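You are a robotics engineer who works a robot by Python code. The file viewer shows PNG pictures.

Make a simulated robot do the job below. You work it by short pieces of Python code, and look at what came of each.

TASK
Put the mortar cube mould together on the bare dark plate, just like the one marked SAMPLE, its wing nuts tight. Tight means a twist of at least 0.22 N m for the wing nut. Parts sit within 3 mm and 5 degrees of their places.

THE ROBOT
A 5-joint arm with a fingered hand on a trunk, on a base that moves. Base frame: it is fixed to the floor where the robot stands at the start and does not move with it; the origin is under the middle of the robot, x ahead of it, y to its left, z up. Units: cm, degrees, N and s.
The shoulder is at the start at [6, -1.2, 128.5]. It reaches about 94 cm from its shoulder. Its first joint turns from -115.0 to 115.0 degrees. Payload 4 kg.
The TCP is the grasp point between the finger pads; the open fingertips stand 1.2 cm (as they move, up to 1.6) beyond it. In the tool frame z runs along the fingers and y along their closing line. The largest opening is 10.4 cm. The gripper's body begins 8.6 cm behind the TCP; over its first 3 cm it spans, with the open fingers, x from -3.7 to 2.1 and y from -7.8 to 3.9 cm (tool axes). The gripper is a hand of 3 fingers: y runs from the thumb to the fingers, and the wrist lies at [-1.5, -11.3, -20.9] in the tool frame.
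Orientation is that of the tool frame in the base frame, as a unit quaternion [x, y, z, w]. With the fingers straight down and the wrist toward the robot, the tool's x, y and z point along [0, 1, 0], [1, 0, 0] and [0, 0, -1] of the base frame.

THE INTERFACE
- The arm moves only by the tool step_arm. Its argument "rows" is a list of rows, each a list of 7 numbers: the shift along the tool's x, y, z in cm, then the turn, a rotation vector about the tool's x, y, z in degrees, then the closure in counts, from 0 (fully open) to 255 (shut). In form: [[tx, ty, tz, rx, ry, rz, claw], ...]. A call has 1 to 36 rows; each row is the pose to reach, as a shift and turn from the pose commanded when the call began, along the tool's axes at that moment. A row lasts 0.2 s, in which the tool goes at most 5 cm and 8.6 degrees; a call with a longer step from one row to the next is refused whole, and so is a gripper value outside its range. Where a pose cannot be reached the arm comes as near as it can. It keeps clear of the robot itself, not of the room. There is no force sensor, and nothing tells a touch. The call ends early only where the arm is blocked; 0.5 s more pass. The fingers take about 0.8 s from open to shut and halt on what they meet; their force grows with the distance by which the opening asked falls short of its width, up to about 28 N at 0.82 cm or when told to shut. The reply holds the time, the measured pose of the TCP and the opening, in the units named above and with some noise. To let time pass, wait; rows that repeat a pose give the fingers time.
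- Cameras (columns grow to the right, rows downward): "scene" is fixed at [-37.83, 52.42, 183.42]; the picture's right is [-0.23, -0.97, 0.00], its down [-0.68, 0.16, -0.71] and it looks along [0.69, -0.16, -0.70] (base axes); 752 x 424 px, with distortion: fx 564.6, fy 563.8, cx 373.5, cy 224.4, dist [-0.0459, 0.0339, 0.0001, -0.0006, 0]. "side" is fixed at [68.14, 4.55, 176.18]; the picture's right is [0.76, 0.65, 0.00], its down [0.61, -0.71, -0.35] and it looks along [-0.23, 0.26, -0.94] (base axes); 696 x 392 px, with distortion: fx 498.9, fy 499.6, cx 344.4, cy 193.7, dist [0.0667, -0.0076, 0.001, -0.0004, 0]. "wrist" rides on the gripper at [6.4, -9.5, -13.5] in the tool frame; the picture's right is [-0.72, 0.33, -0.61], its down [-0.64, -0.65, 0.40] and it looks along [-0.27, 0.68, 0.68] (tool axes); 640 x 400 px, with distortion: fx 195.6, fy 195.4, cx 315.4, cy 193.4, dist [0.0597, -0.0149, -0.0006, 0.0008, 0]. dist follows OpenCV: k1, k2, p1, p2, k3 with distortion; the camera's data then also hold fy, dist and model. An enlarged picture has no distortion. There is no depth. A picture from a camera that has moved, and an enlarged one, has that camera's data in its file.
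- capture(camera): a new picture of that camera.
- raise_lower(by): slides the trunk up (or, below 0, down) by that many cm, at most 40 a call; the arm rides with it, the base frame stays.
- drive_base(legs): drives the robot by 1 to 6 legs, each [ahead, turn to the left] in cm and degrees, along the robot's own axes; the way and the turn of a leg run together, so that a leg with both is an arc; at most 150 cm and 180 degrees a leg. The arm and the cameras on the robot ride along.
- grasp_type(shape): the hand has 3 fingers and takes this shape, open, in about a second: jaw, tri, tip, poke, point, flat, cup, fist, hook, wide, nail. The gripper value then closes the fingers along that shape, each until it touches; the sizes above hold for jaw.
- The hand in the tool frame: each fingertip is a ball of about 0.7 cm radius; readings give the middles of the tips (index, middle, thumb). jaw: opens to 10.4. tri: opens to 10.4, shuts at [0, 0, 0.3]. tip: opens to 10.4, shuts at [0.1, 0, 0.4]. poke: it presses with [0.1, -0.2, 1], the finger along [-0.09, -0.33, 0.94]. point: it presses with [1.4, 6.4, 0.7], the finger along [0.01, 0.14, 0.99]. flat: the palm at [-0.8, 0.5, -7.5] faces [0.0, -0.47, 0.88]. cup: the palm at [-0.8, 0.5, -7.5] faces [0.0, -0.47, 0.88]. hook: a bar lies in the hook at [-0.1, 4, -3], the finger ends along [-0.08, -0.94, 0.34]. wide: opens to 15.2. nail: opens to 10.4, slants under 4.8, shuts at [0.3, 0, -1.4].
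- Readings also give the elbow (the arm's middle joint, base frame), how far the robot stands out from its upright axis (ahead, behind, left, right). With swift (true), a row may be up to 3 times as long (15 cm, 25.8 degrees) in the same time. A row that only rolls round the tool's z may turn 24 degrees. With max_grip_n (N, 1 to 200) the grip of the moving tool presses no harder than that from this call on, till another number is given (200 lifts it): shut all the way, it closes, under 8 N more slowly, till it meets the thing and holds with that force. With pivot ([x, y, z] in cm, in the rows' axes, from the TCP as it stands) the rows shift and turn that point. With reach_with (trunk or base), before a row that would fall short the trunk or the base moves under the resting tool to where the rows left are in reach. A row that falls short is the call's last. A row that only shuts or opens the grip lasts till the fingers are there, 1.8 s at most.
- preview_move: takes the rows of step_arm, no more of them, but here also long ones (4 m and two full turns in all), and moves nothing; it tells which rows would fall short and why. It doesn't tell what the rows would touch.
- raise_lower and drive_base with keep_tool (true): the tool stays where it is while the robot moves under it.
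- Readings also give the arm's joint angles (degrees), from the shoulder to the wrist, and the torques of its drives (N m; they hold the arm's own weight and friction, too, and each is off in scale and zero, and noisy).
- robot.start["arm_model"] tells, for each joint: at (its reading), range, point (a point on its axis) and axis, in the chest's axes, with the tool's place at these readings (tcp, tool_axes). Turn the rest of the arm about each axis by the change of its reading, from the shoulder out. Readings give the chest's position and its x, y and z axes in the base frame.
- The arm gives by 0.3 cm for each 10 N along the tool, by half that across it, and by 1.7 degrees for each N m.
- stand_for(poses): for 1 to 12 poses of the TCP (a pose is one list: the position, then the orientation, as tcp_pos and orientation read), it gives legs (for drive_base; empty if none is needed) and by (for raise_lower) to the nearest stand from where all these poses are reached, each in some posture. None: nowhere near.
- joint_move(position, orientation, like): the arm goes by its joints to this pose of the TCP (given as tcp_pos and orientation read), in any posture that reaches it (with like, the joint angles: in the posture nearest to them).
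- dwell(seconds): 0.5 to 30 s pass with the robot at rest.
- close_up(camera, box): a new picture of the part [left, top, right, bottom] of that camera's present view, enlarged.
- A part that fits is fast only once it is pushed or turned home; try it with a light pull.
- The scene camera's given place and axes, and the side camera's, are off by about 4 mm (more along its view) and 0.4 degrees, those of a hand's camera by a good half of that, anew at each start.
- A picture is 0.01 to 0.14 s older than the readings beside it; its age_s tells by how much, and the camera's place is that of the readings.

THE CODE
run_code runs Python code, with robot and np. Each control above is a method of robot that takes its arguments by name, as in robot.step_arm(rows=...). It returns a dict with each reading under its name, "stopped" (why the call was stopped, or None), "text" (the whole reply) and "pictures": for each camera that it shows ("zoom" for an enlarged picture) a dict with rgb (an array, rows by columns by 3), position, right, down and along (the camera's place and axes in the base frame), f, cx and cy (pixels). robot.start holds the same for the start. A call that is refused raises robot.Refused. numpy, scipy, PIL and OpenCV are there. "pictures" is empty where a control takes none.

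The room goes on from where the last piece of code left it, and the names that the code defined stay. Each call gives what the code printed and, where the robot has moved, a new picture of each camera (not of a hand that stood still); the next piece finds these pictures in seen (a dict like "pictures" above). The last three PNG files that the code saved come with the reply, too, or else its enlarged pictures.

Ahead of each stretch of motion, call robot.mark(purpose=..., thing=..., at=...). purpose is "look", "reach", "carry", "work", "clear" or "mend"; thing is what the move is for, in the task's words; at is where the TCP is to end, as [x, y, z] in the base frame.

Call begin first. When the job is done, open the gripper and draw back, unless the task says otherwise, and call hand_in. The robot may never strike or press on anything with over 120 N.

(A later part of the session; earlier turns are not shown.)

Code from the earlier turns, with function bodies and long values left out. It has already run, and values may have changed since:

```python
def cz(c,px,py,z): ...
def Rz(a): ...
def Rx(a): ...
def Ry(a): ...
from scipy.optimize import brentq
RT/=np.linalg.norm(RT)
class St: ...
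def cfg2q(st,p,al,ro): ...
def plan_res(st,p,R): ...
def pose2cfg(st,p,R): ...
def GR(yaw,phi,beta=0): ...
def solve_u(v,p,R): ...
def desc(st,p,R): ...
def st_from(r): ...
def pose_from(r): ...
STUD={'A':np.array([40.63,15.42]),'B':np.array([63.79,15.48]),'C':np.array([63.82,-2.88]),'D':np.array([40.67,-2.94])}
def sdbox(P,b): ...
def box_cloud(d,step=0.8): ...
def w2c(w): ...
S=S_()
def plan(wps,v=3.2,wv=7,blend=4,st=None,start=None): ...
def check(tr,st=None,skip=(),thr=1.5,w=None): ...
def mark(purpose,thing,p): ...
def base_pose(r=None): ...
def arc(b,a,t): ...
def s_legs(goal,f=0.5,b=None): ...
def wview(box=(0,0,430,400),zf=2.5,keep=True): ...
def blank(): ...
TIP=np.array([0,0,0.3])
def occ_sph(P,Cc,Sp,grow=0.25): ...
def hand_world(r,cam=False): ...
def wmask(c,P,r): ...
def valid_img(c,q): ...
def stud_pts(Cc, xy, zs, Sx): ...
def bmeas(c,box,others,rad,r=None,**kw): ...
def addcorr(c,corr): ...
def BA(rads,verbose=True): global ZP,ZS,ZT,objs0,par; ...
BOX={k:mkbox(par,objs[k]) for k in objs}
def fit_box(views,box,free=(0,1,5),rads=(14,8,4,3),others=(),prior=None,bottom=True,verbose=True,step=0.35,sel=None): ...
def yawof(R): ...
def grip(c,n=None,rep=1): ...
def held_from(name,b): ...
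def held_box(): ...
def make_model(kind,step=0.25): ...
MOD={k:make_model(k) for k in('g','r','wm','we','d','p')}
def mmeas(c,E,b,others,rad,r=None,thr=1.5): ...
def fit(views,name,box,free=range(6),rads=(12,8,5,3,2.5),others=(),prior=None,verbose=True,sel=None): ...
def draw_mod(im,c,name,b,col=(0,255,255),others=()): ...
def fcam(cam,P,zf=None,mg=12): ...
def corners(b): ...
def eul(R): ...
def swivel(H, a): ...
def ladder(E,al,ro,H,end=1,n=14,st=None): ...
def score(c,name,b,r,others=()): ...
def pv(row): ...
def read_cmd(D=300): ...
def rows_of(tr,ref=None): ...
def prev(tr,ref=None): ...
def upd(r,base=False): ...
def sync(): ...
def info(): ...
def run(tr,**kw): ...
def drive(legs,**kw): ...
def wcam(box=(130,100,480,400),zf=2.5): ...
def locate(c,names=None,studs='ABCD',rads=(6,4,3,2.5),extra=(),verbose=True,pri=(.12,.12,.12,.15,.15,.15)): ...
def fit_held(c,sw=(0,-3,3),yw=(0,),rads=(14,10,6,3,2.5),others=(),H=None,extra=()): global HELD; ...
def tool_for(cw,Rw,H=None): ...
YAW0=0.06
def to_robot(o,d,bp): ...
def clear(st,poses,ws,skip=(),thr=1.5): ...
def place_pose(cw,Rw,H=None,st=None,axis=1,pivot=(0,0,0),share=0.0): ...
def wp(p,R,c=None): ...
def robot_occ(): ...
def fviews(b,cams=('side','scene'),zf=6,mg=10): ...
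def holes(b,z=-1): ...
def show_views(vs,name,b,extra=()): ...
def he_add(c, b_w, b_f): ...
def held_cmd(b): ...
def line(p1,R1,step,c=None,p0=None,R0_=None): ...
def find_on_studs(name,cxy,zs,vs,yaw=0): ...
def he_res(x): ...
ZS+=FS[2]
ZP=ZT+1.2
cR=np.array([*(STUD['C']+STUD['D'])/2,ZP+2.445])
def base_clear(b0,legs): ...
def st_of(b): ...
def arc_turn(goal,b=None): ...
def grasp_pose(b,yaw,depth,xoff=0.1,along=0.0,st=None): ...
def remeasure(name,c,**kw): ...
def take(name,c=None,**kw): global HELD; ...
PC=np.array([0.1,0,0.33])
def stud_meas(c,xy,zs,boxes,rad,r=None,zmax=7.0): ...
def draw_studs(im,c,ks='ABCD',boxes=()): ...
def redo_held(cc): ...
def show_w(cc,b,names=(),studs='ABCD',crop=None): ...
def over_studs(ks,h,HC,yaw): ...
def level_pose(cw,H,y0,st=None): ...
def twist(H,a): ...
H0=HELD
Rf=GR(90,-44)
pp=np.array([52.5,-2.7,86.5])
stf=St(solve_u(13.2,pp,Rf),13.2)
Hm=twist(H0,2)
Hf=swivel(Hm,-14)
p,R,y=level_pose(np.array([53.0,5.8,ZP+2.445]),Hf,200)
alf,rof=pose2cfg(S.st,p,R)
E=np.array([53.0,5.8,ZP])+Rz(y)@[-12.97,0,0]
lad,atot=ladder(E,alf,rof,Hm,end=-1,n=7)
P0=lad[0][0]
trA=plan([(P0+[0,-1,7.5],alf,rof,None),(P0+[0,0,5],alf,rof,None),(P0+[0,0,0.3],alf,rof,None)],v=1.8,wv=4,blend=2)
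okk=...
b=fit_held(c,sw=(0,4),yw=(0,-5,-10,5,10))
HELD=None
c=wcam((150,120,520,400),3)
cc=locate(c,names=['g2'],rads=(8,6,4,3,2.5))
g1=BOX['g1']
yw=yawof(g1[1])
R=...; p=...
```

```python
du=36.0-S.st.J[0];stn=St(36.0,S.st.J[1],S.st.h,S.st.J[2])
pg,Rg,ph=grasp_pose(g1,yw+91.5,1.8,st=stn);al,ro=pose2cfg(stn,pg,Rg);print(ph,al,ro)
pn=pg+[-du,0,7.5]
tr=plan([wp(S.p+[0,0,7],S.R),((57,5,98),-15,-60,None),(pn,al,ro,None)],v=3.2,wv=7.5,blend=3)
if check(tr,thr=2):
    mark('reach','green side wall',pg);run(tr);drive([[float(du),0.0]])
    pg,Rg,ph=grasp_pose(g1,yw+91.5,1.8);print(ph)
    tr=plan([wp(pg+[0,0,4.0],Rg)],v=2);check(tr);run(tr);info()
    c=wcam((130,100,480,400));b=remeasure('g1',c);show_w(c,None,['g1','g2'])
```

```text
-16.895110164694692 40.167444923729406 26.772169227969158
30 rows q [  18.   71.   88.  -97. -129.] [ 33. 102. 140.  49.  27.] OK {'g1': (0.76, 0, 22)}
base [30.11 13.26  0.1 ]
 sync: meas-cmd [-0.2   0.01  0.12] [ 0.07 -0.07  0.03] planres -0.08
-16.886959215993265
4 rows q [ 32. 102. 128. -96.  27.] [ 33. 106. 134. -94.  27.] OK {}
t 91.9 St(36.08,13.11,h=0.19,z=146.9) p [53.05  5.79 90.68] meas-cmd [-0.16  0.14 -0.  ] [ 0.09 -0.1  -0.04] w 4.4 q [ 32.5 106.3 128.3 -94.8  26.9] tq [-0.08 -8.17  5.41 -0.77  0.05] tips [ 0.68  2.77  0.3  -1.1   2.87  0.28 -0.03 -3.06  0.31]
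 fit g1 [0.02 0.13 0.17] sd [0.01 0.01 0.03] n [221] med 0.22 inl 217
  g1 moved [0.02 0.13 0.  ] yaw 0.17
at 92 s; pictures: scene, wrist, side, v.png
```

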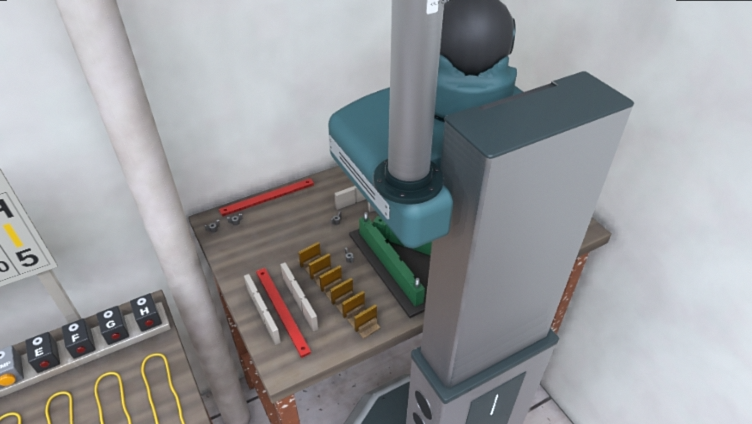

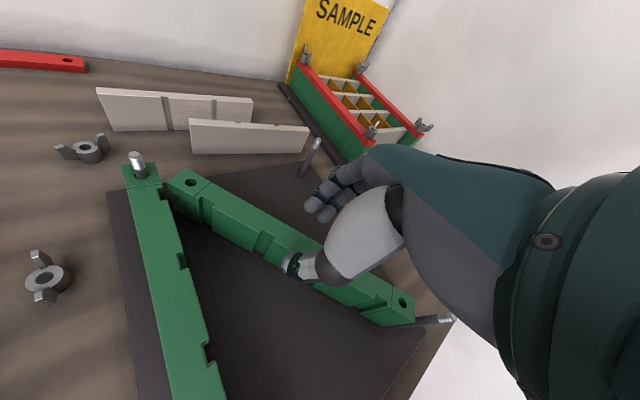

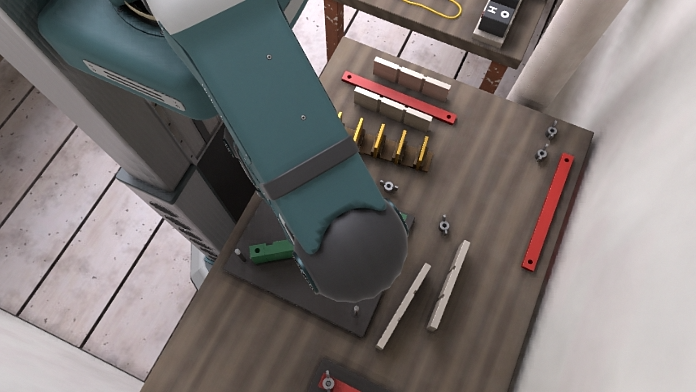

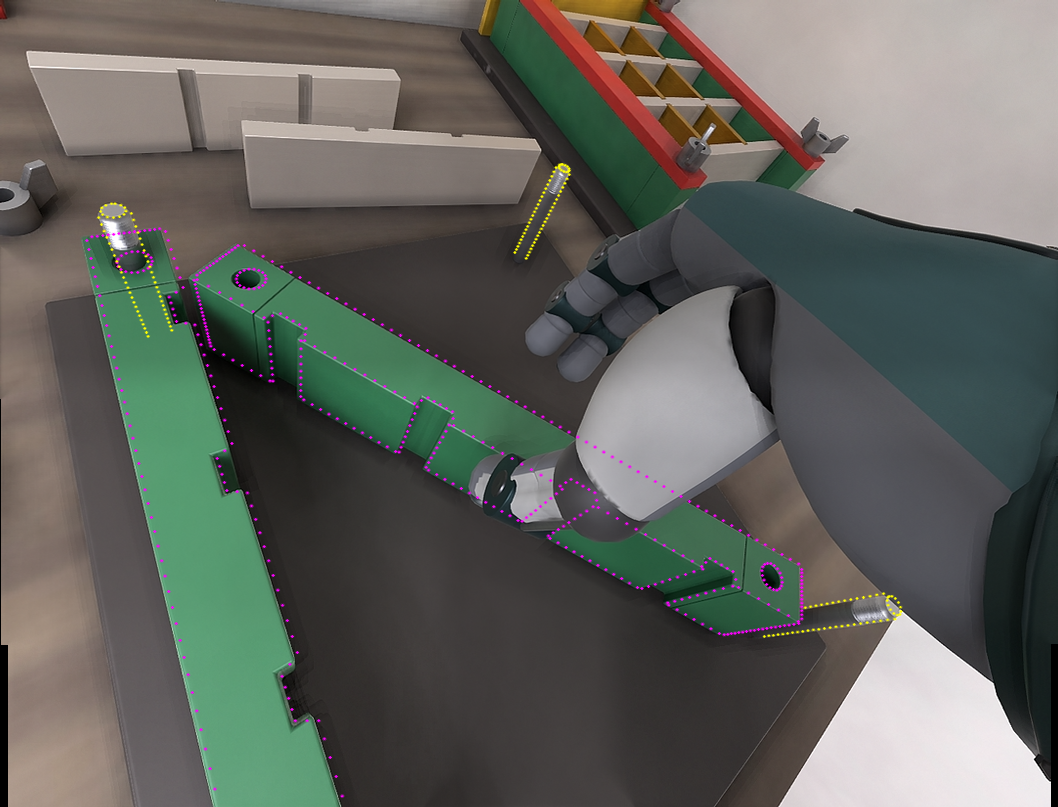

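```python
tr=line(pg+[0.1,-0.05,0],Rg,1.4);run(tr);grip(w2c(1.62),200,rep=2);info();take('g1')
mark('carry','green side wall',cR+[0,0,1])
tr=plan([wp(S.p+[0,0,9.3],S.R)],v=1.8);run(tr);info()
c=wcam((130,100,480,400));b=fit_held(c,sw=(0,-4,4),yw=(0,5,10,-5))
p,R=tool_for(cR,Rz(180+YAW0));print(solve_u(13.1,p,R))
show_w(c,b)
```

```text
t 94.5 St(36.09,13.12,h=0.19,z=147.0) p [53.15  5.74 86.68] meas-cmd [ 0.11 -0.04  0.06] [ 0.1  -0.01  0.  ] w 1.97 q [ 32.7 110.9 120.4 -91.5  26.7] tq [-0.25 -8.1   3.51 -1.09  0.07] tips [ 0.57  1.5   0.24 -1.06  1.56  0.25  0.04 -1.61  0.22]
t 96.5 St(36.10,13.12,h=0.19,z=147.0) p [53.15  5.74 95.98] meas-cmd [ 0.   -0.01 -0.14] [-0.12  0.07 -0.16] w 1.39 q [ 32.7  99.4 138.  -97.6  26.7] tq [-0.75 -7.74  4.99 -0.75  0.17] tips [ 0.56  1.45  0.37 -1.02  1.47  0.39  0.04 -1.5   0.28]
 fit g1 [-0.03 -0.03 -0.04  0.07 -0.33  0.15] sd [0.03 0.03 0.03 0.23 0.29 0.15] n [82] med 0.11 inl 83
  held: pos [53.83  6.48 95.04] ypr [-161.26   -3.48   -2.06] in tool [ 0.63 -0.06  1.05] slip [-2.2  -3.16 16.23]
34.0210123991784
at 97 s; pictures: scene, wrist, side, v.png
```

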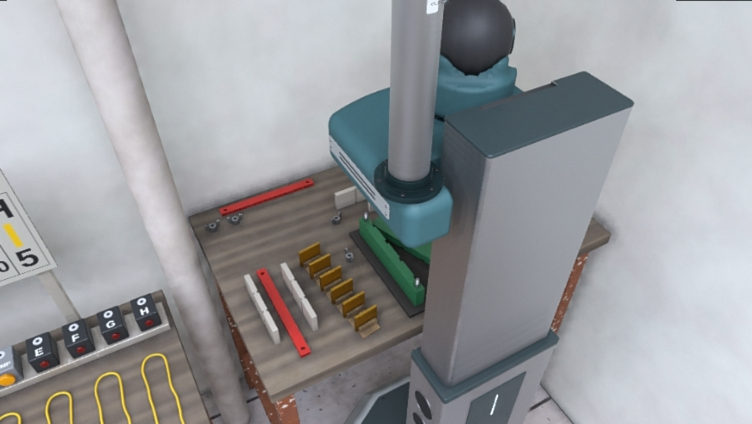

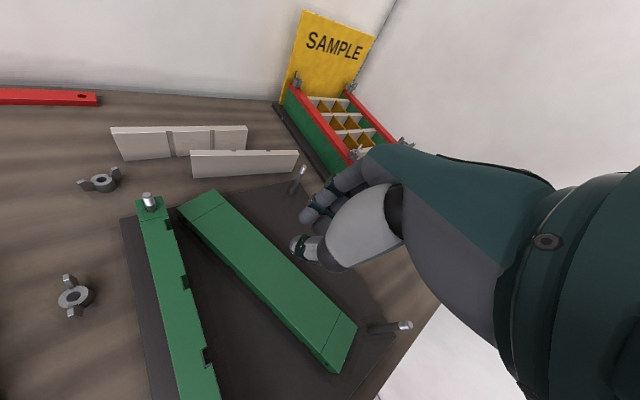

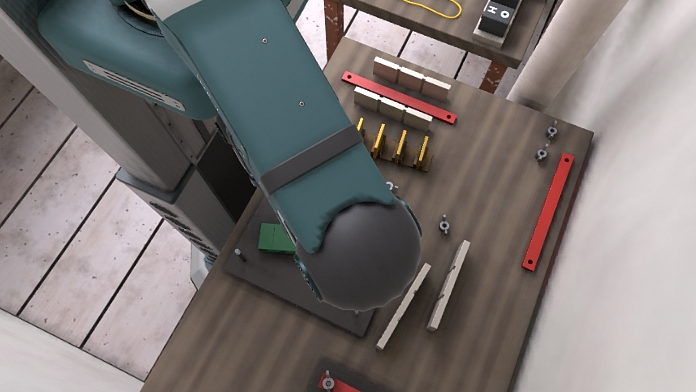

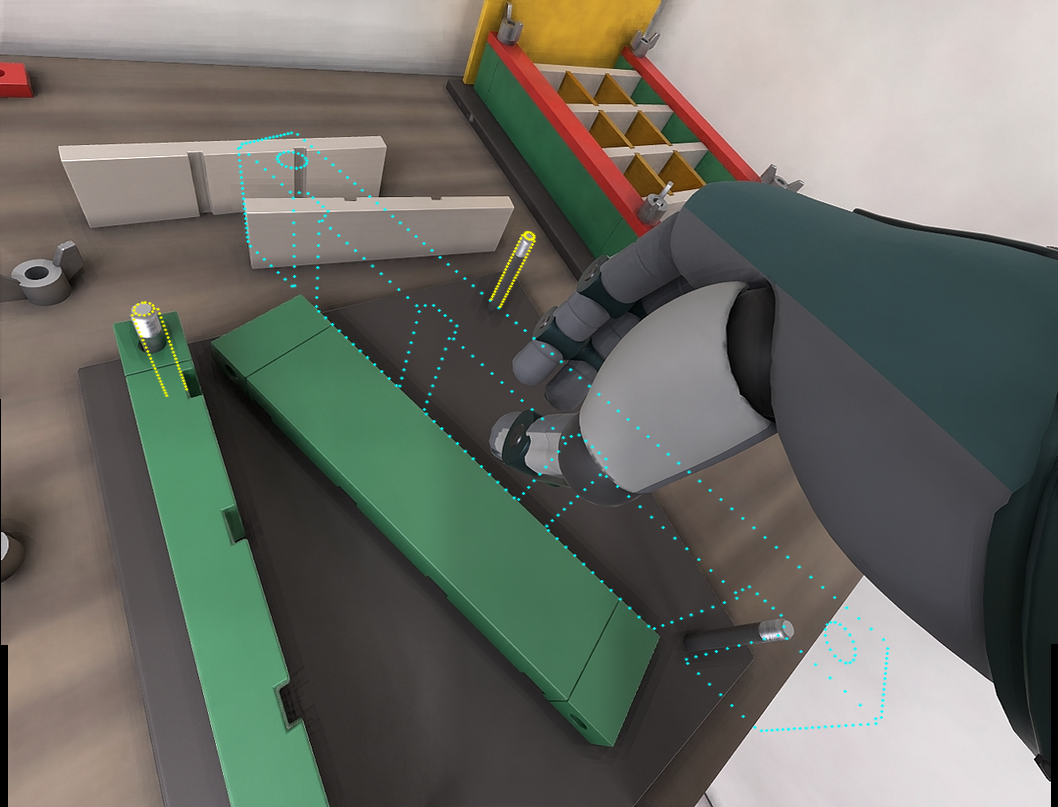

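```python
HELD=None
cc=locate(c,names=['g2','e1','e2'],rads=(6,4,3,2.5))
P=[cz(cc,*q,ZP+2.19) for q in[(212,342),(302,296),(658,635),(612,745)]];print(P)
ctr=np.mean(P,0);d=(P[0]+P[1])-(P[2]+P[3]);yw=np.degrees(np.arctan2(d[1],d[0]));ctr[2]=ZP+1.095
BOX['g1']=(ctr,Rz(180+yw)@Rx(90),MOD['g'][1]);print(BOX['g1'][1])
BOX['g1']=remeasure('g1',cc);g1=BOX['g1'];yw=yawof(g1[1])%360-180;print(g1[0],yw,sdbox(g1[0]+box_cloud(g1[2],.3)@g1[1].T,BOX['g2']).min())
b2=fit([(cc,cc['r'])],'g2',BOX['g2'],free=(0,1,5));print(b2[0])
show_w(cc,None,['g1','g2'])
def lying_grasp(st,gam=0,h=1.05):
    tip=np.array([*g1[0][:2],ZP+h]);f=lambda ph:(lambda R:(tip-R@TIP+0.1*R[:,0],R))(GR(yw-90+gam,ph))
    ph=brentq(lambda ph:plan_res(st,*f(ph)),-70,70);return(*f(ph),ph)
for uu in(42,43,43.9):
  for gam in(0,8):
    st_=St(uu,13.1);pg,Rg,ph=lying_grasp(st_,gam);print(uu,gam,'phi %.1f'%ph,desc(st_,pg,Rg),clear(st_,[(pg,Rg)],[6.3],thr=1.5))
```

```text
locate [ 0.11 -0.06  0.04 -0.03  0.02  0.2 ] {'g2': (64, 0.7), 'e1': (157, 0.1), 'e2': (140, 0.1), 'B': (37, 0.5), 'C': (76, 0.2), 'D': (73, 0.1)} tcp-cmd [-0.01  0.03 -0.07] [-0.01  0.04 -0.04]
[array([65.24, 13.63, 85.47]), array([66.83,  9.04, 85.47]), array([42.85,  0.03, 85.47]), array([41.08,  4.61, 85.47])]
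[[-0.94  0.   -0.35]
 [-0.35 -0.    0.94]
 [ 0.    1.    0.  ]]
 fit g1 [ 0.02  0.04 -0.  ] sd [0.01 0.01 0.03] n [251] med 0.34 inl 243
  g1 moved [0.02 0.04 0.  ] yaw -0.00
[54.02  6.87 84.37] 20.533215948575815 0.7950166251948791
 fit g2 [0.   0.04 0.29] sd [0.02 0.01 0.06] n [102] med 0.38 inl 102
[52.55 15.64 85.72]
42 0 phi -23.5 al 43 ro 36 q [  42.  123.  114. -100.   36.] wrist [ 40.9  14.1 103.2] wrad -1.5 err 0.00 {'table': (1.08, 0, 11), 'plate': (-0.04, 0, 11), 'g1': (0.65, 0, 22)}
42 8 phi -17.3 al 40 ro 27 q [ 40. 121. 116. -97.  27.] wrist [ 41.9  13.2 104.2] wrad -0.1 err 0.00 {'table': (1.19, 0, 11), 'plate': (0.06, 0, 11), 'g1': (0.55, 0, 0)}
43 0 phi -21.0 al 42 ro 33 q [  44.  123.  115. -100.   33.] wrist [ 41.7  14.4 103.6] wrad -1.8 err 0.00 {'table': (1.12, 0, 11), 'plate': (-0.0, 0, 11), 'g1': (0.65, 0, 22)}
43 8 phi -15.2 al 40 ro 24 q [ 42. 121. 116. -97.  24.] wrist [ 42.5  13.5 104.4] wrad -0.6 err 0.00 {'table': (1.22, 0, 11), 'plate': (0.09, 0, 11), 'g1': (0.55, 0, 0)}
43.9 0 phi -18.7 al 41 ro 29 q [  46.  123.  115. -100.   29.] wrist [ 42.4  14.6 104. ] wrad -2.1 err 0.00 {'table': (1.16, 0, 11), 'plate': (0.03, 0, 11), 'g1': (0.65, 0, 22)}
43.9 8 phi -13.3 al 39 ro 21 q [ 45. 121. 117. -97.  21.] wrist [ 43.1  13.9 104.7] wrad -1.1 err 0.00 {'table': (1.25, 0, 11), 'plate': (0.12, 0, 11), 'g1': (0.55, 0, 0)}
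at 97 s; pictures: v.png
```

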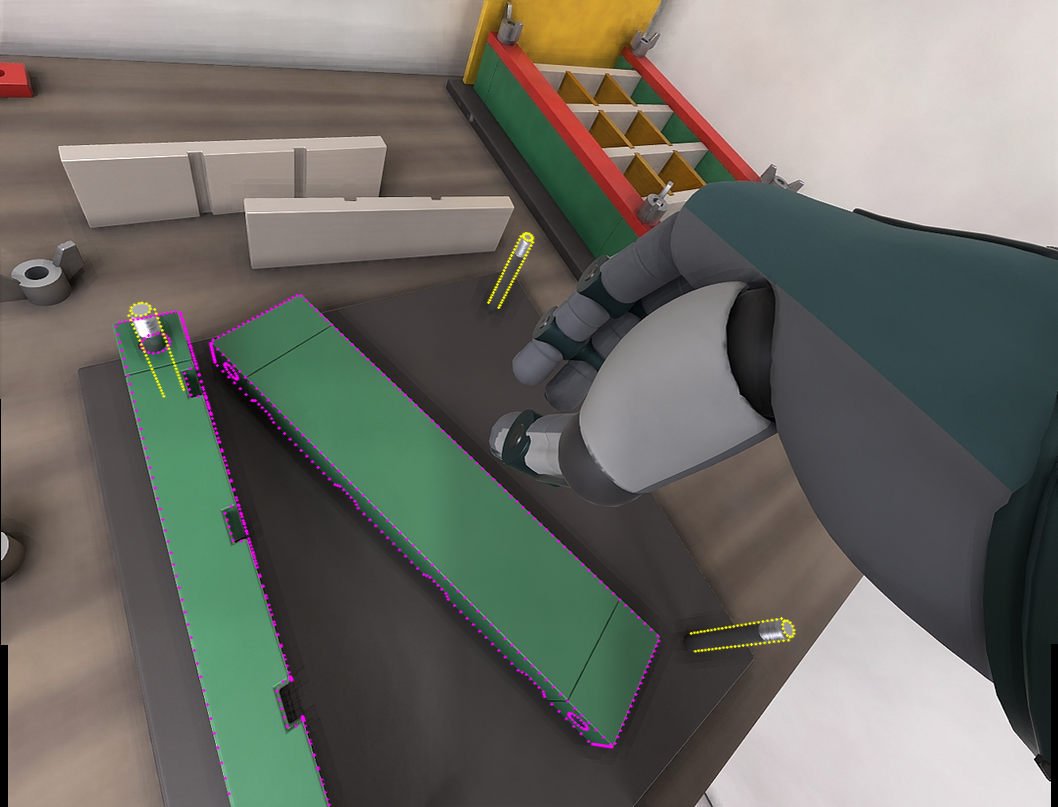

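```python
PC=np.array([-0.15,0,0.33])
stn=St(43.9,13.1,0.2,S.st.J[2]);pg,Rg,ph=lying_grasp(stn,3,1.15);print(ph)
H0=('g1',Rg.T@(g1[0]-pg),Rg.T@g1[1],g1[2]);G1=BOX.pop('g1')
def on_stud(k,zb,yaw,pitch,end=-1,H=None,hh=None):
    Rw=Rz(yaw)@Ry(pitch);return np.array([*STUD[k],zb])-Rw@np.array([end*11.58,0,-(H or HELD)[3][2]/2]),Rw
def solve_yaw(k,zb,pitch,H,st=None,y0=220):
    y=brentq(lambda y:plan_res(st or S.st,*tool_for(*on_stud(k,zb,y,pitch,H=H),H)),y0-35,y0+35);return(*tool_for(*on_stud(k,zb,y,pitch,H=H),H),y)
def solve_sw(k,zb,y,pitch,H,st=None):
    a=brentq(lambda a:plan_res(st or S.st,*tool_for(*on_stud(k,zb,y,pitch,H=H),swivel(H,a))),-30,80);h=swivel(H,a);return(*tool_for(*on_stud(k,zb,y,pitch,H=H),h),h,a)
HELD=H0
p1,R1,y1=solve_yaw('C',ZS+0.7,-5,H0,stn);print(y1,desc(stn,p1,R1))
al,ro=pose2cfg(stn,pg,Rg);a1,r1=pose2cfg(stn,p1,R1)
trR=plan([(pg+[0,0,5],al,ro,None),((56,3.5,95),15,ro*0.7,None),((57,-5,98),-30,r1,None),(p1+[0,0,2.5],a1,r1,None),(p1,a1,r1,None)],v=2.2,wv=6,blend=3,st=stn,start=[*pg,al,ro,w2c(3.8)])
check(trR[2:],st=stn,w=4.5,thr=2.5)
for y in np.linspace(y1,180+YAW0,5):
    p,R,h,a=solve_sw('C',ZS-1.0,y,-5,H0,stn);HELD=h;print('%.0f %.0f'%(y,a),p,desc(stn,p,R),clear(stn,[(p,R)],[4.5],thr=2.5,skip=('studC',)))
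for zb in(ZP+5,ZP+4,ZP+3.3):
    p,R,h,a=solve_sw('C',zb,180+YAW0,0,H0,stn);HELD=h;print(zb-ZP,'%.0f'%a,p,desc(stn,p,R),clear(stn,[(p,R)],[6.0],thr=2.5,skip=('studC','studD')))
HELD=None;BOX['g1']=G1
```

```text
-16.564207983991178
218.09248261277236 al -52 ro 2 q [67. 96. 68. 68.  2.] wrist [ 62.1 -29.8 106.4] wrad 46.6 err 0.00
19 rows q [  46.   71.   68. -102.    2.] [ 67. 117. 139.  68.  26.] OK {'held-studB': (1.83, 0), 'held-g2': (0.9, 0), 'held-studD': (2.35, 1), 'sample': (1.2, 18, 33), 'held-studC': (0.67, 18)}
218 0 [55.49 -9.99 93.11] al -52 ro 2 q [ 67. 100.  64.  69.   2.] wrist [ 62.1 -29.8 104.7] wrad 46.6 err 0.00 {'sample': (0.91, 0, 34)}
209 9 [54.45 -8.42 93.11] al -53 ro 2 q [68. 99. 68. 66.  2.] wrist [ 60.8 -28.3 104.6] wrad 44.7 err 0.00 {'sample': (2.08, 0, 34)}
199 18 [53.69 -6.7  93.1 ] al -53 ro 2 q [68. 98. 72. 63.  2.] wrist [ 60.  -26.7 104.5] wrad 42.9 err 0.00 {}
190 28 [53.22 -4.87 93.1 ] al -53 ro 2 q [67. 97. 76. 60.  2.] wrist [ 59.8 -24.8 104.3] wrad 41.1 err 0.00 {'held-studD': (2.47, 0)}
180 40 [53.07 -2.98 93.1 ] al -54 ro 2 q [66. 97. 79. 58.  2.] wrist [ 60.3 -22.8 104.2] wrad 39.5 err 0.00 {'held-studD': (1.01, 0)}
5.0 44 [52.83 -2.97 90.74] al -52 ro -3 q [ 65. 100.  76.  56.  -3.] wrist [ 60.4 -22.3 102.5] wrad 39.0 err 0.00 {'sample': (2.2, 0, 37), 'plate': (1.68, 0, 5)}
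4.0 44 [52.83 -2.97 89.74] al -52 ro -3 q [ 65. 102.  74.  56.  -3.] wrist [ 60.4 -22.3 101.5] wrad 39.0 err 0.00 {'table': (1.69, 0, 16), 'sample': (1.63, 0, 38), 'plate': (0.69, 0, 5)}
3.299999999999997 44 [52.83 -2.97 89.04] al -52 ro -3 q [ 65. 103.  72.  57.  -3.] wrist [ 60.4 -22.3 100.8] wrad 39.0 err 0.00 {'table': (0.99, 0, 16), 'sample': (1.17, 0, 38), 'plate': (0.0, 0, 5)}
at 97 s; pictures: none, as the robot has not moved
```

```python
mark('mend','green side wall',pg)
drive([[float(43.85-S.st.J[0]),0.0]])
pg,Rg,ph=lying_grasp(S.st,3,1.15);print(ph,S.st)
tr=plan([wp(pg+[0,0,7],Rg,w2c(6.3)),wp(pg+[0,0,3.2],Rg,w2c(6.3))],v=2.5,blend=2)
if check(tr):
    run(tr);info();c=wcam((130,100,500,400));cc=locate(c,names=['g2','e1','e2'],rads=(8,6,4,3,2.5));b=remeasure('g1',cc);show_w(cc,None,['g1','g2'])
```

```text
base [38.17 13.02  0.1 ]
 sync: meas-cmd [ 0.25  0.07 -0.1 ] [0.03 0.2  0.05] planres 0.21
-14.945482261485513 St(44.53,13.12,h=0.19,z=147.0)
7 rows q [  34.  101.  124. -105.   24.] [ 48. 119. 138. -99.  26.] OK {}
t 99.4 St(44.29,13.10,h=0.19,z=146.7) p [54.04  6.88 87.94] meas-cmd [-0.3   0.05 -0.11] [ 0.39 -0.14  0.25] w 6.14 q [  47.2  118.2  124.8 -102.5   24.4] tq [-0.47 -6.41  6.1  -0.7   0.08] tips [ 0.56  3.79  0.39 -1.12  3.92  0.41 -0.01 -3.92  0.26]
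 locate [ 0.11 -0.1  -0.13  0.02  0.09  0.11] {'g2': (43, 0.6), 'e1': (185, 0.1), 'e2': (58, 0.2), 'B': (41, 0.2), 'C': (82, 0.2), 'D': (13, 0.1)} tcp-cmd [-0.27  0.11 -0.  ] [ 0.33 -0.12  0.3 ]
 fit g1 [-0.03 -0.01  0.11] sd [0.01 0.01 0.03] n [195] med 0.41 inl 171
  g1 moved [-0.03 -0.01  0.  ] yaw 0.11
at 99 s; pictures: scene, wrist, side, v.png
```

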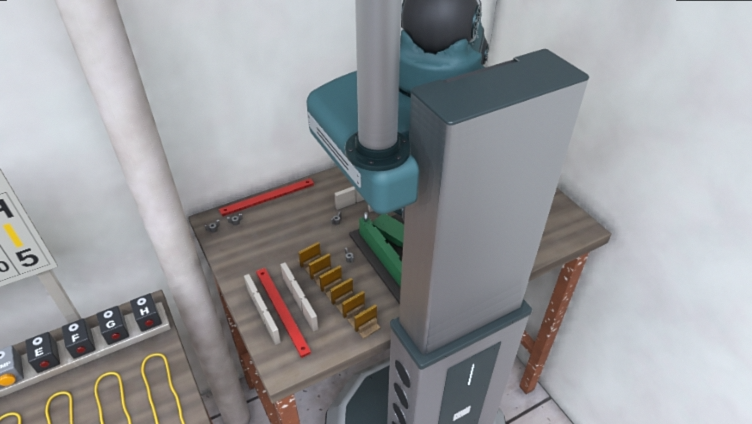

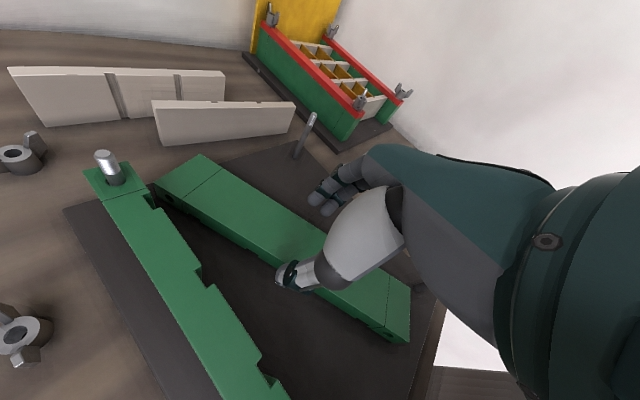

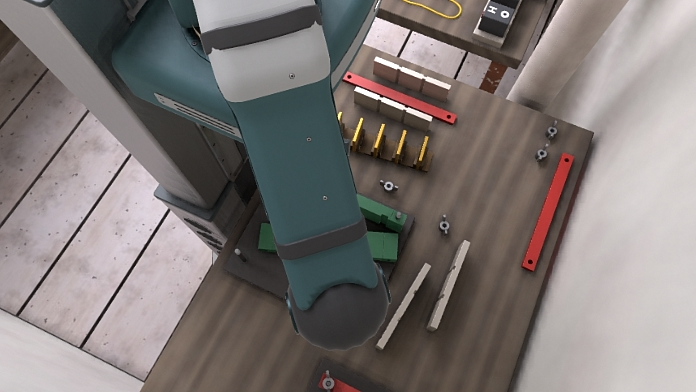

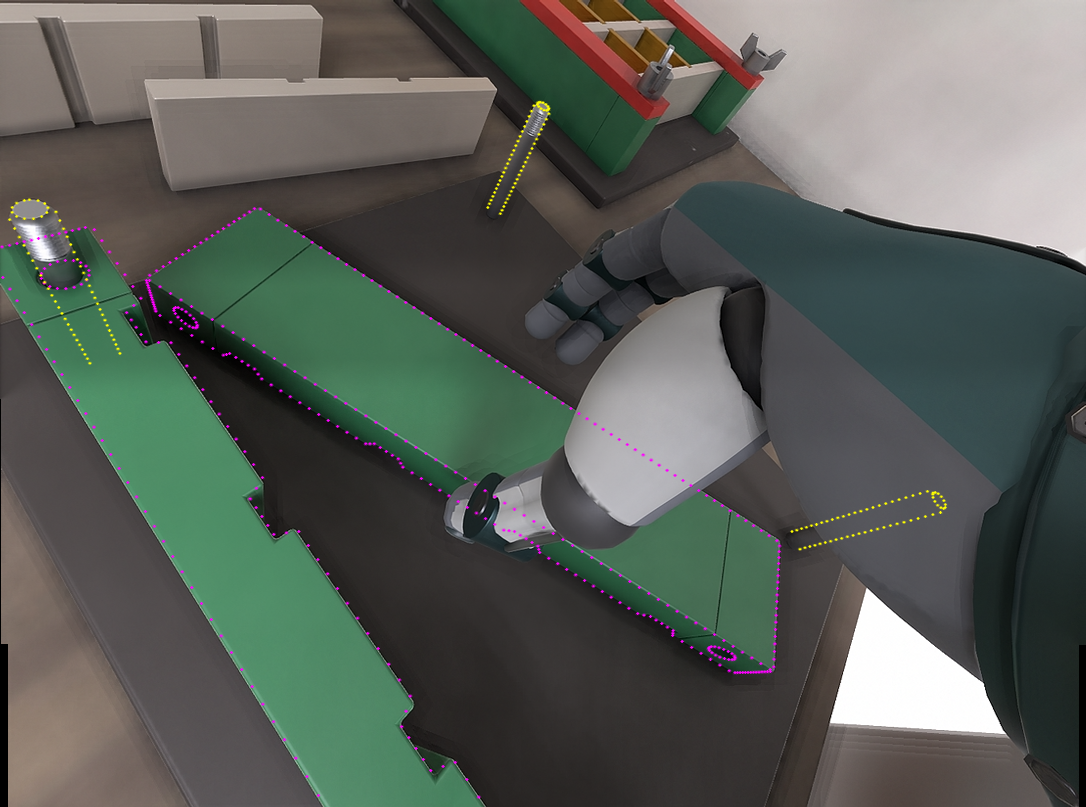

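```python
def upd(r,base=False):
    S.r=r;s=st_from(r)
    if base:
        S.stl=[];b=base_pose(r);m=[*((s.J[:2]+b[:2]+Rz(b[2])[:2,:2]@[6.0,0.0])/2),s.J[2],(s.h+b[2])/2]
    else: S.stl.append([*s.J,s.h]);m=np.mean(S.stl[-6:],0)
    S.st=St(m[0],m[1],m[3],s.J[2])
    S.mp,S.mR=pose_from(r);S.log.append({k:v for k,v in r.items() if k!='pictures'})
    if r.get('stopped'): print('STOPPED:',r['stopped'])
def drive(legs,**kw):
    r=robot.drive_base(legs=[[float(a),float(t)] for a,t in legs],**kw);upd(r,True);print('base',base_pose());sync()
    rr=(S.R@RT)[:2];rr/=np.linalg.norm(rr);S.st.J[:2]+=0.7*plan_res(S.st,S.p,S.R)*np.array([rr[1],-rr[0]]);print(S.st,'planres %.2f'%plan_res(S.st,S.p,S.R));return r
S.stl=S.stl[1:];m=np.mean(S.stl,0);S.st=St(m[0],m[1],m[3],m[2]);print(S.st)
pg,Rg,ph=lying_grasp(S.st,3,1.15);print(ph)
tr=line(pg,Rg,1.0);run(tr);info()
grip(w2c(3.65),200,rep=2);info();t=np.array(S.r['fingertips']);print('tip gap',t[:2,1].mean()-t[2,1])
take('g1');tr=line(S.p+[0,0,1.2],S.R,0.6);run(tr);info()
c=wcam((130,100,500,400));b=fit_held(c,sw=(0,-3,3),yw=(0,3,-3));print(corners(b)[:,2].min()-ZP,[(HELD[2].T@(np.array(t)-HELD[1])).round(2) for t in S.r['fingertips']]);show_w(c,b,['g2'])
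```

```text
St(44.04,13.09,h=0.19,z=146.5)
-16.245378465263254
t 100.6 St(44.04,13.09,h=0.19,z=146.5) p [54.03  6.88 84.74] meas-cmd [-0.02  0.04 -0.  ] [-0.17  0.23  0.13] w 6.15 q [ 46.4 121.5 118.4 -99.7  25.4] tq [-0.13 -5.98  5.42 -0.48  0.05] tips [ 0.56  3.79  0.39 -1.12  3.92  0.41 -0.01 -3.92  0.26]
t 102.1 St(44.04,13.08,h=0.19,z=146.5) p [54.03  6.88 84.74] meas-cmd [-0.03  0.01 -0.03] [-0.18  0.35  0.14] w 4.06 q [ 46.5 121.5 118.3 -99.7  25.4] tq [-0.45 -5.66  6.05 -0.34  0.11] tips [ 0.53  3.    0.36 -1.13  3.05  0.39  0.03 -2.96  0.3 ]
tip gap 5.984999999999999
t 103.2 St(44.04,13.07,h=0.19,z=146.5) p [54.03  6.88 85.94] meas-cmd [ 0.06 -0.03  0.05] [-0.06  0.37  0.03] w 4.15 q [  46.6  120.1  120.9 -100.7   25.3] tq [-0.9  -6.28  7.28 -1.68  0.32] tips [ 0.53  3.    0.36 -1.13  3.05  0.39 -0.07 -2.99  0.29]
 fit g1 [-0.    0.    0.    0.01 -0.02  0.01] sd [0.02 0.01 0.01 0.19 0.13 0.08] n [188] med 0.15 inl 189
  held: pos [53.88  6.79 85.58] ypr [-158.33    1.6    91.11] in tool [-0.27  0.08  0.45] slip [-0.96  1.92 -1.36]
0.7982780372673659 [array([-0.85,  0.22, -2.9 ]), array([ 0.74, -0.22, -2.99]), array([-0.05,  0.28,  3.07])]
at 103 s; pictures: scene, wrist, side, v.png
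```

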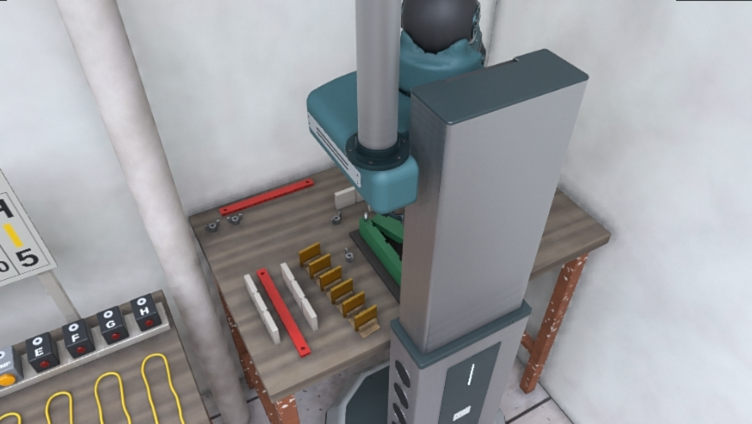

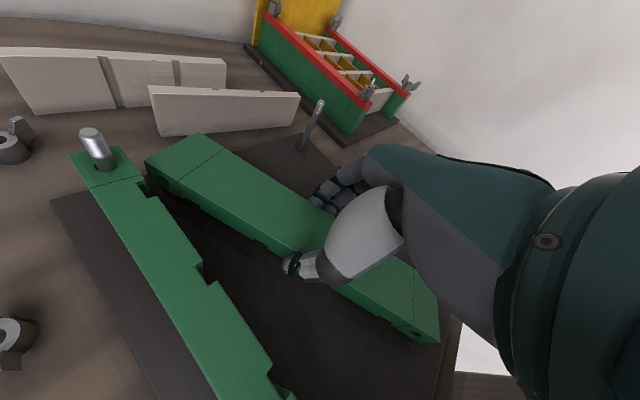

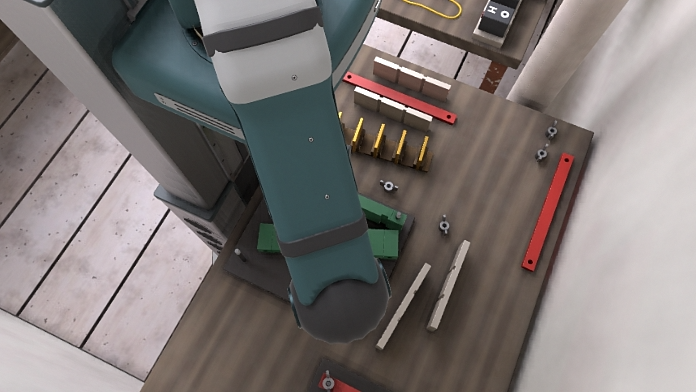

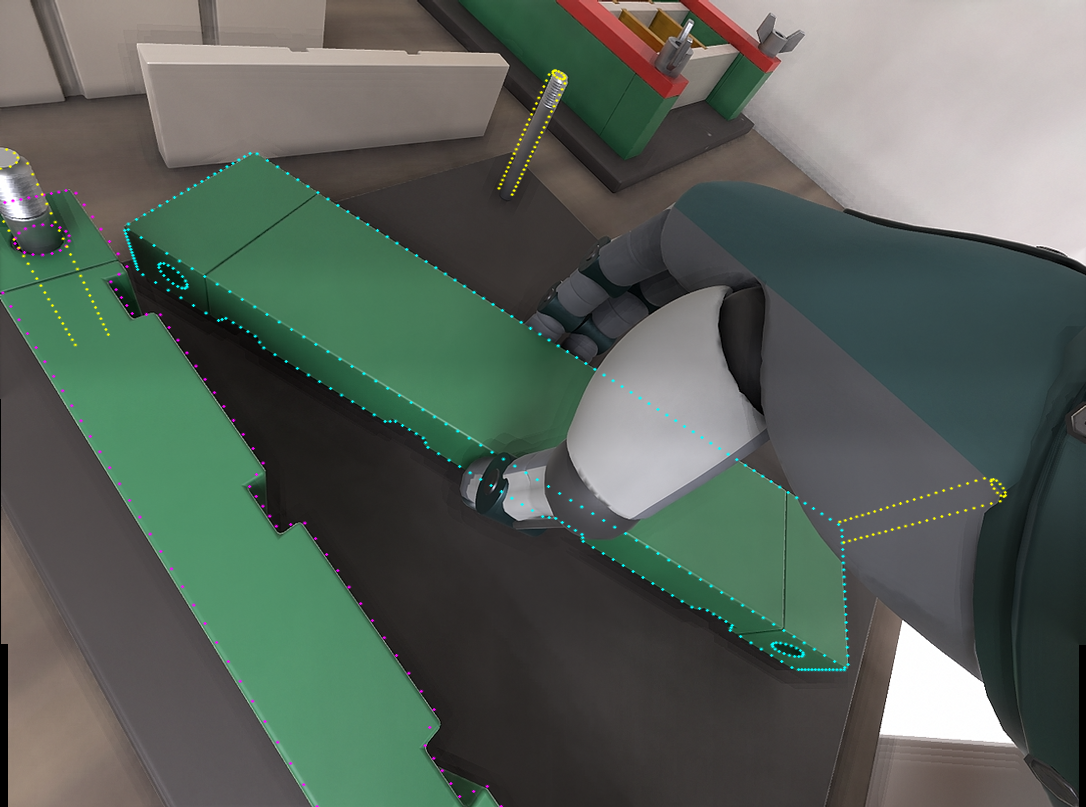

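```python
p1,R1,y1=solve_yaw('C',ZS+1.6,-5,HELD);print(y1,desc(S.st,p1,R1))
al,ro=pose2cfg(S.st,S.p,S.R);a1,r1=pose2cfg(S.st,p1,R1)
tr=plan([(S.p+[0,-0.5,5.5],al,ro,None),((56,3,95.5),15,ro*0.7,None),((56.5,-5,98),-30,r1,None),(p1+[0,0,2.0],a1,r1,None),(p1,a1,r1,None)],v=2.2,wv=6,blend=3)
if check(tr,w=4.5,thr=2):
    run(tr);info();c=wcam((130,100,500,400));b=fit_held(c,sw=(0,-3,3),yw=(0,4,-4));print([(HELD[2].T@(np.array(t)-HELD[1])).round(2) for t in S.r['fingertips']])
    cc=locate(c,names=['g2'],rads=(8,6,4,3,2.5));b=redo_held(cc)
    for h,k in zip(holes(b),'CD'): print(k,h[:2]-STUD[k],h[2]-ZS)
    show_w(cc,b,['g2'])
```

```text
214.33169611703252 al -54 ro 4 q [68. 94. 72. 68.  4.] wrist [ 61.6 -29.5 107. ] wrad 46.0 err 0.00
21 rows q [  46.   70.   72. -104.    4.] [ 68. 120. 141.  68.  26.] OK {'held-studB': (1.63, 0), 'plate': (1.91, 0, 11), 'held-plate': (1.17, 0), 'held-g2': (0.79, 0), 'held-studD': (1.97, 3), 'sample': (1.98, 20, 33), 'held-studC': (1.56, 20)}
t 107.7 St(44.05,13.07,h=0.19,z=146.5) p [55.23 -9.43 95.77] meas-cmd [ 0.1  -0.15  0.15] [0.21 0.06 0.02] w 4.26 q [67.9 93.6 71.9 68.1  4. ] tq [  0.01 -14.57  -2.1    2.07  -0.2 ] tips [ 0.7   3.02  0.45 -1.05  3.07  0.44  0.02 -2.84  0.23]
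 fit g1 [ 0.   -0.   -0.   -0.03 -0.01  0.02] sd [0.01 0.01 0.01 0.14 0.09 0.12] n [190] med 0.18 inl 183
  held: pos [54.94 -9.02 95.72] ypr [-148.41   -5.45   -0.71] in tool [-0.15  0.25  0.57] slip [0.56 2.65 0.58]
[array([-0.92,  0.26, -2.74]), array([ 0.79, -0.08, -2.86]), array([0.03, 0.4 , 3.09])]
 locate [ 0.02  0.26 -0.18 -0.28  0.11  0.15] {'g2': (92, 0.2), 'A': (41, 0.2), 'B': (23, 0.2), 'C': (62, 0.2)} tcp-cmd [ 0.02 -0.12  0.42] [ 0.19 -0.28 -0.18]
C [ 0.37 -0.42] 1.8171699920249722
D [  3.9  -12.45] 3.896744777844333
at 108 s; pictures: scene, wrist, side, v.png
```

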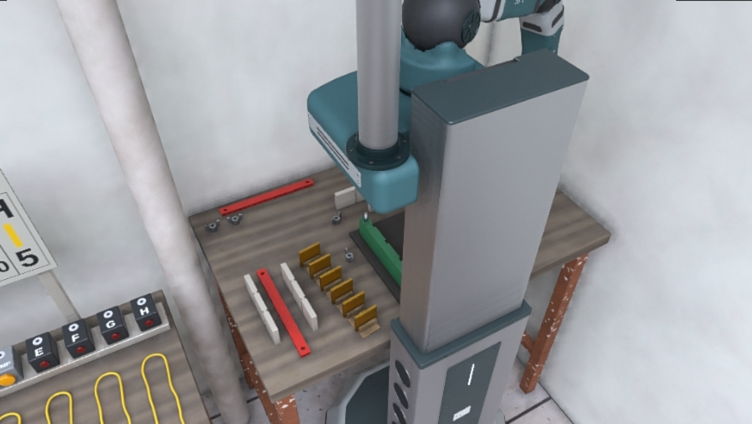

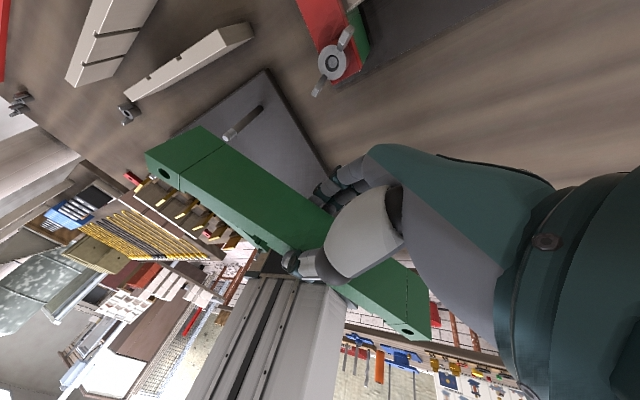

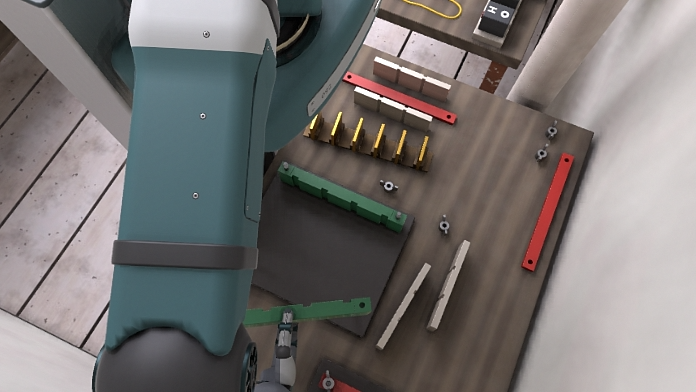

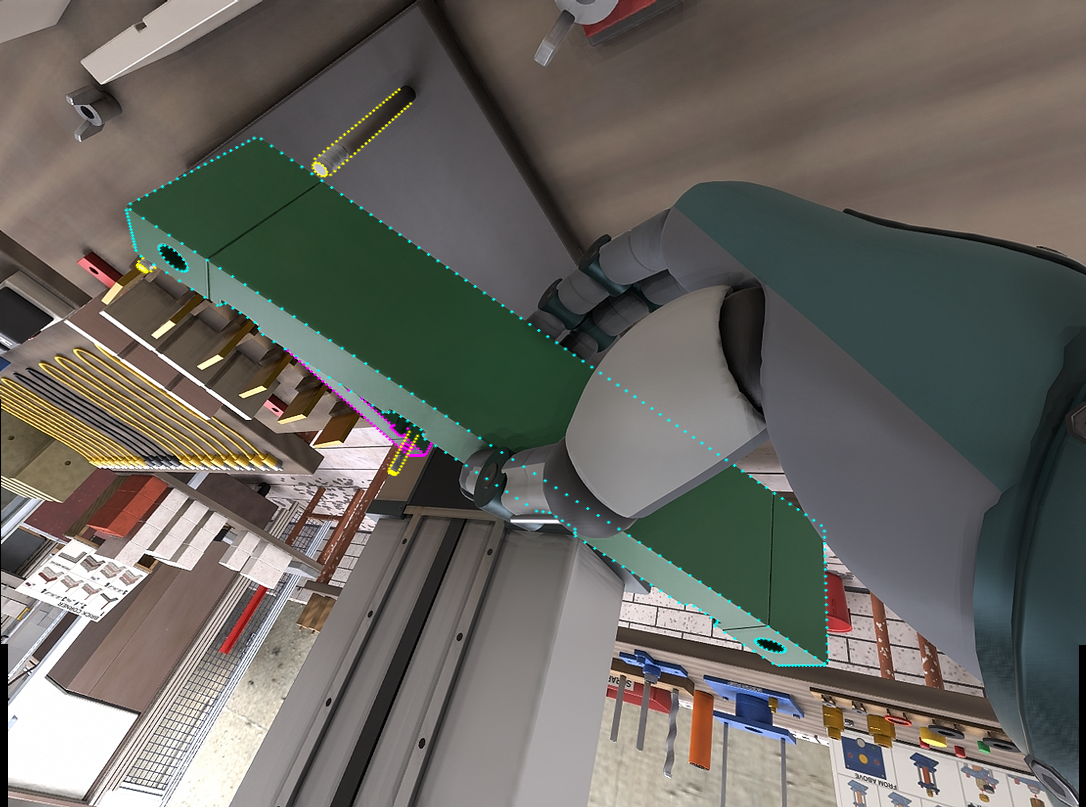

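```python
def measure(names,wbox=(60,20,470,380),cams=('side',),sw=(0,),yw=(0,),zf=2.5,studs='ABCD',part=None):
    c=wcam(wbox,zf);b=fit_held(c,sw=sw,yw=yw);cc=locate(c,names=names,studs=studs,rads=(8,6,4,3,2.5));b=redo_held(cc);print('  wrist:',b[0],eul(b[1]))
    vs=[]
    if cams:
        vs=fviews(part(b) if part else b,cams=cams);b=fit(vs+[(cc,cc['r'])],HELD[0],b,rads=(6,4,3,2.5));print('  joint:',b[0],eul(b[1]))
    return cc,vs,b
def hole_err(b,ks):
    for h,k in zip(holes(b),ks): print('  ',k,h[:2]-STUD[k],'%.2f'%(h[2]-ZS))
NM=['g2','e1','e2','d2','d3','d4','d5']
cc,vs,b=measure(NM);hole_err(b,'CD')
bs=fit(vs,'g1',b,free=(0,1,5),rads=(6,4,3,2.5));hole_err(bs,'CD')
show_views(vs,'g1',b)
```

```text
fit g1 [ 0.01  0.   -0.   -0.05 -0.01  0.03] sd [0.01 0.01 0.01 0.14 0.09 0.12] n [194] med 0.21 inl 184
  held: pos [54.94 -9.02 95.72] ypr [-148.44   -5.44   -0.69] in tool [-0.15  0.25  0.57] slip [-0.02  0.03 -0.01]
 locate [-0.02  0.19 -0.11 -0.15  0.11  0.16] {'g2': (82, 0.4), 'e1': (157, 0.1), 'e2': (121, 0.2), 'd2': (110, 0.2), 'd3': (98, 0.2), 'd4': (73, 0.2), 'd5': (75, 0.3), 'A': (44, 0.5), 'B': (24, 0.5), 'C': (66, 0.2)} tcp-cmd [ 0.03 -0.06  0.37] [ 0.26 -0.18 -0.14]
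  wrist: [54.91 -9.01 95.9 ] [-148.48   -5.19   -0.66]
 fit g1 [ 0.01  0.03 -0.    0.72  0.54 -0.  ] sd [0.01 0.   0.01 0.06 0.05 0.03] n [157, 177] med 0.37 inl 313
  joint: [54.92 -8.99 95.9 ] [-148.4    -5.27   -1.56]
   C [ 0.35 -0.29] 1.74
   D [  3.9  -12.35] 3.87
 fit g1 [0.03 0.02 0.04] sd [0.01 0.01 0.03] n [165] med 0.31 inl 160
   C [ 0.38 -0.27] 1.74
   D [  3.93 -12.34] 3.87
at 108 s; pictures: v.png
```

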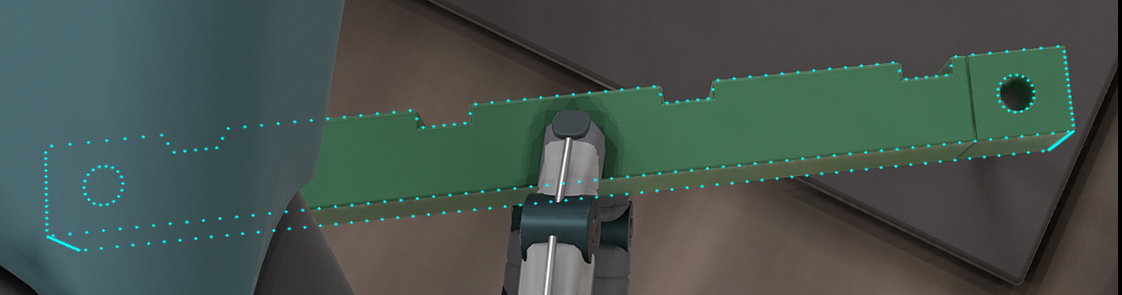

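```python
HC=held_cmd(b);p,R,y=solve_yaw('C',ZS+0.4,-5,HC,y0=212);run(line(p,R,0.5));info()
cc,vs,b=measure(NM);hole_err(b,'CD');HC=held_cmd(b)
e=holes(b)[0][:2]-STUD['C']
p,R,y=solve_yaw('C',ZS+0.3,-5,HC,y0=212);p2,R2,y=solve_yaw('C',ZS-1.0,-5,HC,y0=212)
if np.linalg.norm(e)<0.35:
    tr=line(p,R,0.15)+line(p2,R2,0.3,p0=p,R0_=R);run(tr);info()
    cc,vs,b=measure(NM,sw=(0,),yw=(0,4,-4));hole_err(b,'CD')
show_w(cc,b,['g2'])
```

```text
t 108.8 St(44.05,13.07,h=0.19,z=146.5) p [54.81 -9.06 94.39] meas-cmd [0.17 0.07 0.09] [-0.11  0.07 -0.01] w 4.26 q [68.4 94.6 72.3 65.2  3.6] tq [ -0.5  -14.35  -2.03   2.16  -0.16] tips [ 0.7   3.02  0.45 -1.05  3.07  0.44  0.02 -2.84  0.23]
 fit g1 [ 0.    0.   -0.   -0.04 -0.01  0.02] sd [0.02 0.02 0.01 0.15 0.09 0.14] n [198] med 0.18 inl 193
  held: pos [54.48 -8.5  94.27] ypr [-148.1    -4.28    1.11] in tool [-0.14  0.27  0.58] slip [ 0.05 -0.66 -1.1 ]
 locate [ 0.07  0.08 -0.13 -0.21  0.14  0.14] {'g2': (147, 0.2), 'e1': (192, 0.1), 'e2': (112, 0.2), 'd2': (98, 0.2), 'd3': (98, 0.2), 'd4': (77, 0.2), 'd5': (94, 0.4), 'A': (43, 0.4), 'B': (33, 0.5), 'C': (50, 0.2)} tcp-cmd [ 0.04 -0.02  0.23] [ 0.06 -0.1  -0.24]
  wrist: [54.52 -8.59 94.35] [-148.17   -4.01    1.18]
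 fit g1 [-0.    0.02  0.    0.77  0.51 -0.08] sd [0.01 0.01 0.   0.07 0.05 0.03] n [144, 179] med 0.37 inl 303
  joint: [54.51 -8.56 94.36] [-148.19   -4.04    0.26]
   C [0.02 0.14] 0.44
   D [  3.58 -12.01] 2.07
t 110.3 St(44.06,13.06,h=0.19,z=146.5) p [54.72 -9.   93.14] meas-cmd [-0.16  0.16 -0.08] [ 0.11 -0.26 -0.11] w 4.26 q [68.9 97.1 69.6 65.4  4.4] tq [ -0.25 -14.9   -1.71   2.09  -0.18] tips [ 0.7   3.02  0.45 -1.05  3.07  0.44  0.02 -2.84  0.23]
 fit g1 [ 0.    0.   -0.   -0.01  0.01  0.04] sd [0.02 0.02 0.01 0.15 0.08 0.14] n [197] med 0.21 inl 191
  held: pos [54.33 -8.45 92.73] ypr [-149.75   -4.4     1.02] in tool [-0.16  0.27  0.57] slip [ 0.06  0.59 -0.44]
 locate [-0.03  0.27 -0.15 -0.15  0.05  0.11] {'g2': (220, 0.2), 'e1': (167, 0.2), 'e2': (108, 0.2), 'd2': (94, 0.2), 'd3': (97, 0.2), 'd4': (73, 0.2), 'd5': (77, 0.4), 'A': (52, 0.4), 'B': (34, 0.6), 'C': (39, 0.1)} tcp-cmd [-0.11  0.07  0.12] [ 0.13 -0.42 -0.17]
  wrist: [54.27 -8.45 92.99] [-149.78   -4.22    1.1 ]
 fit g1 [-0.    0.04 -0.    0.68  0.46 -0.02] sd [0.01 0.01 0.   0.08 0.05 0.04] n [126, 173] med 0.38 inl 269
  joint: [54.26 -8.41 92.98] [-149.73   -4.27    0.28]
   C [-0.08  0.02] -0.98
   D [  3.16 -11.59] 0.75
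at 110 s; pictures: scene, wrist, side, v.png
```

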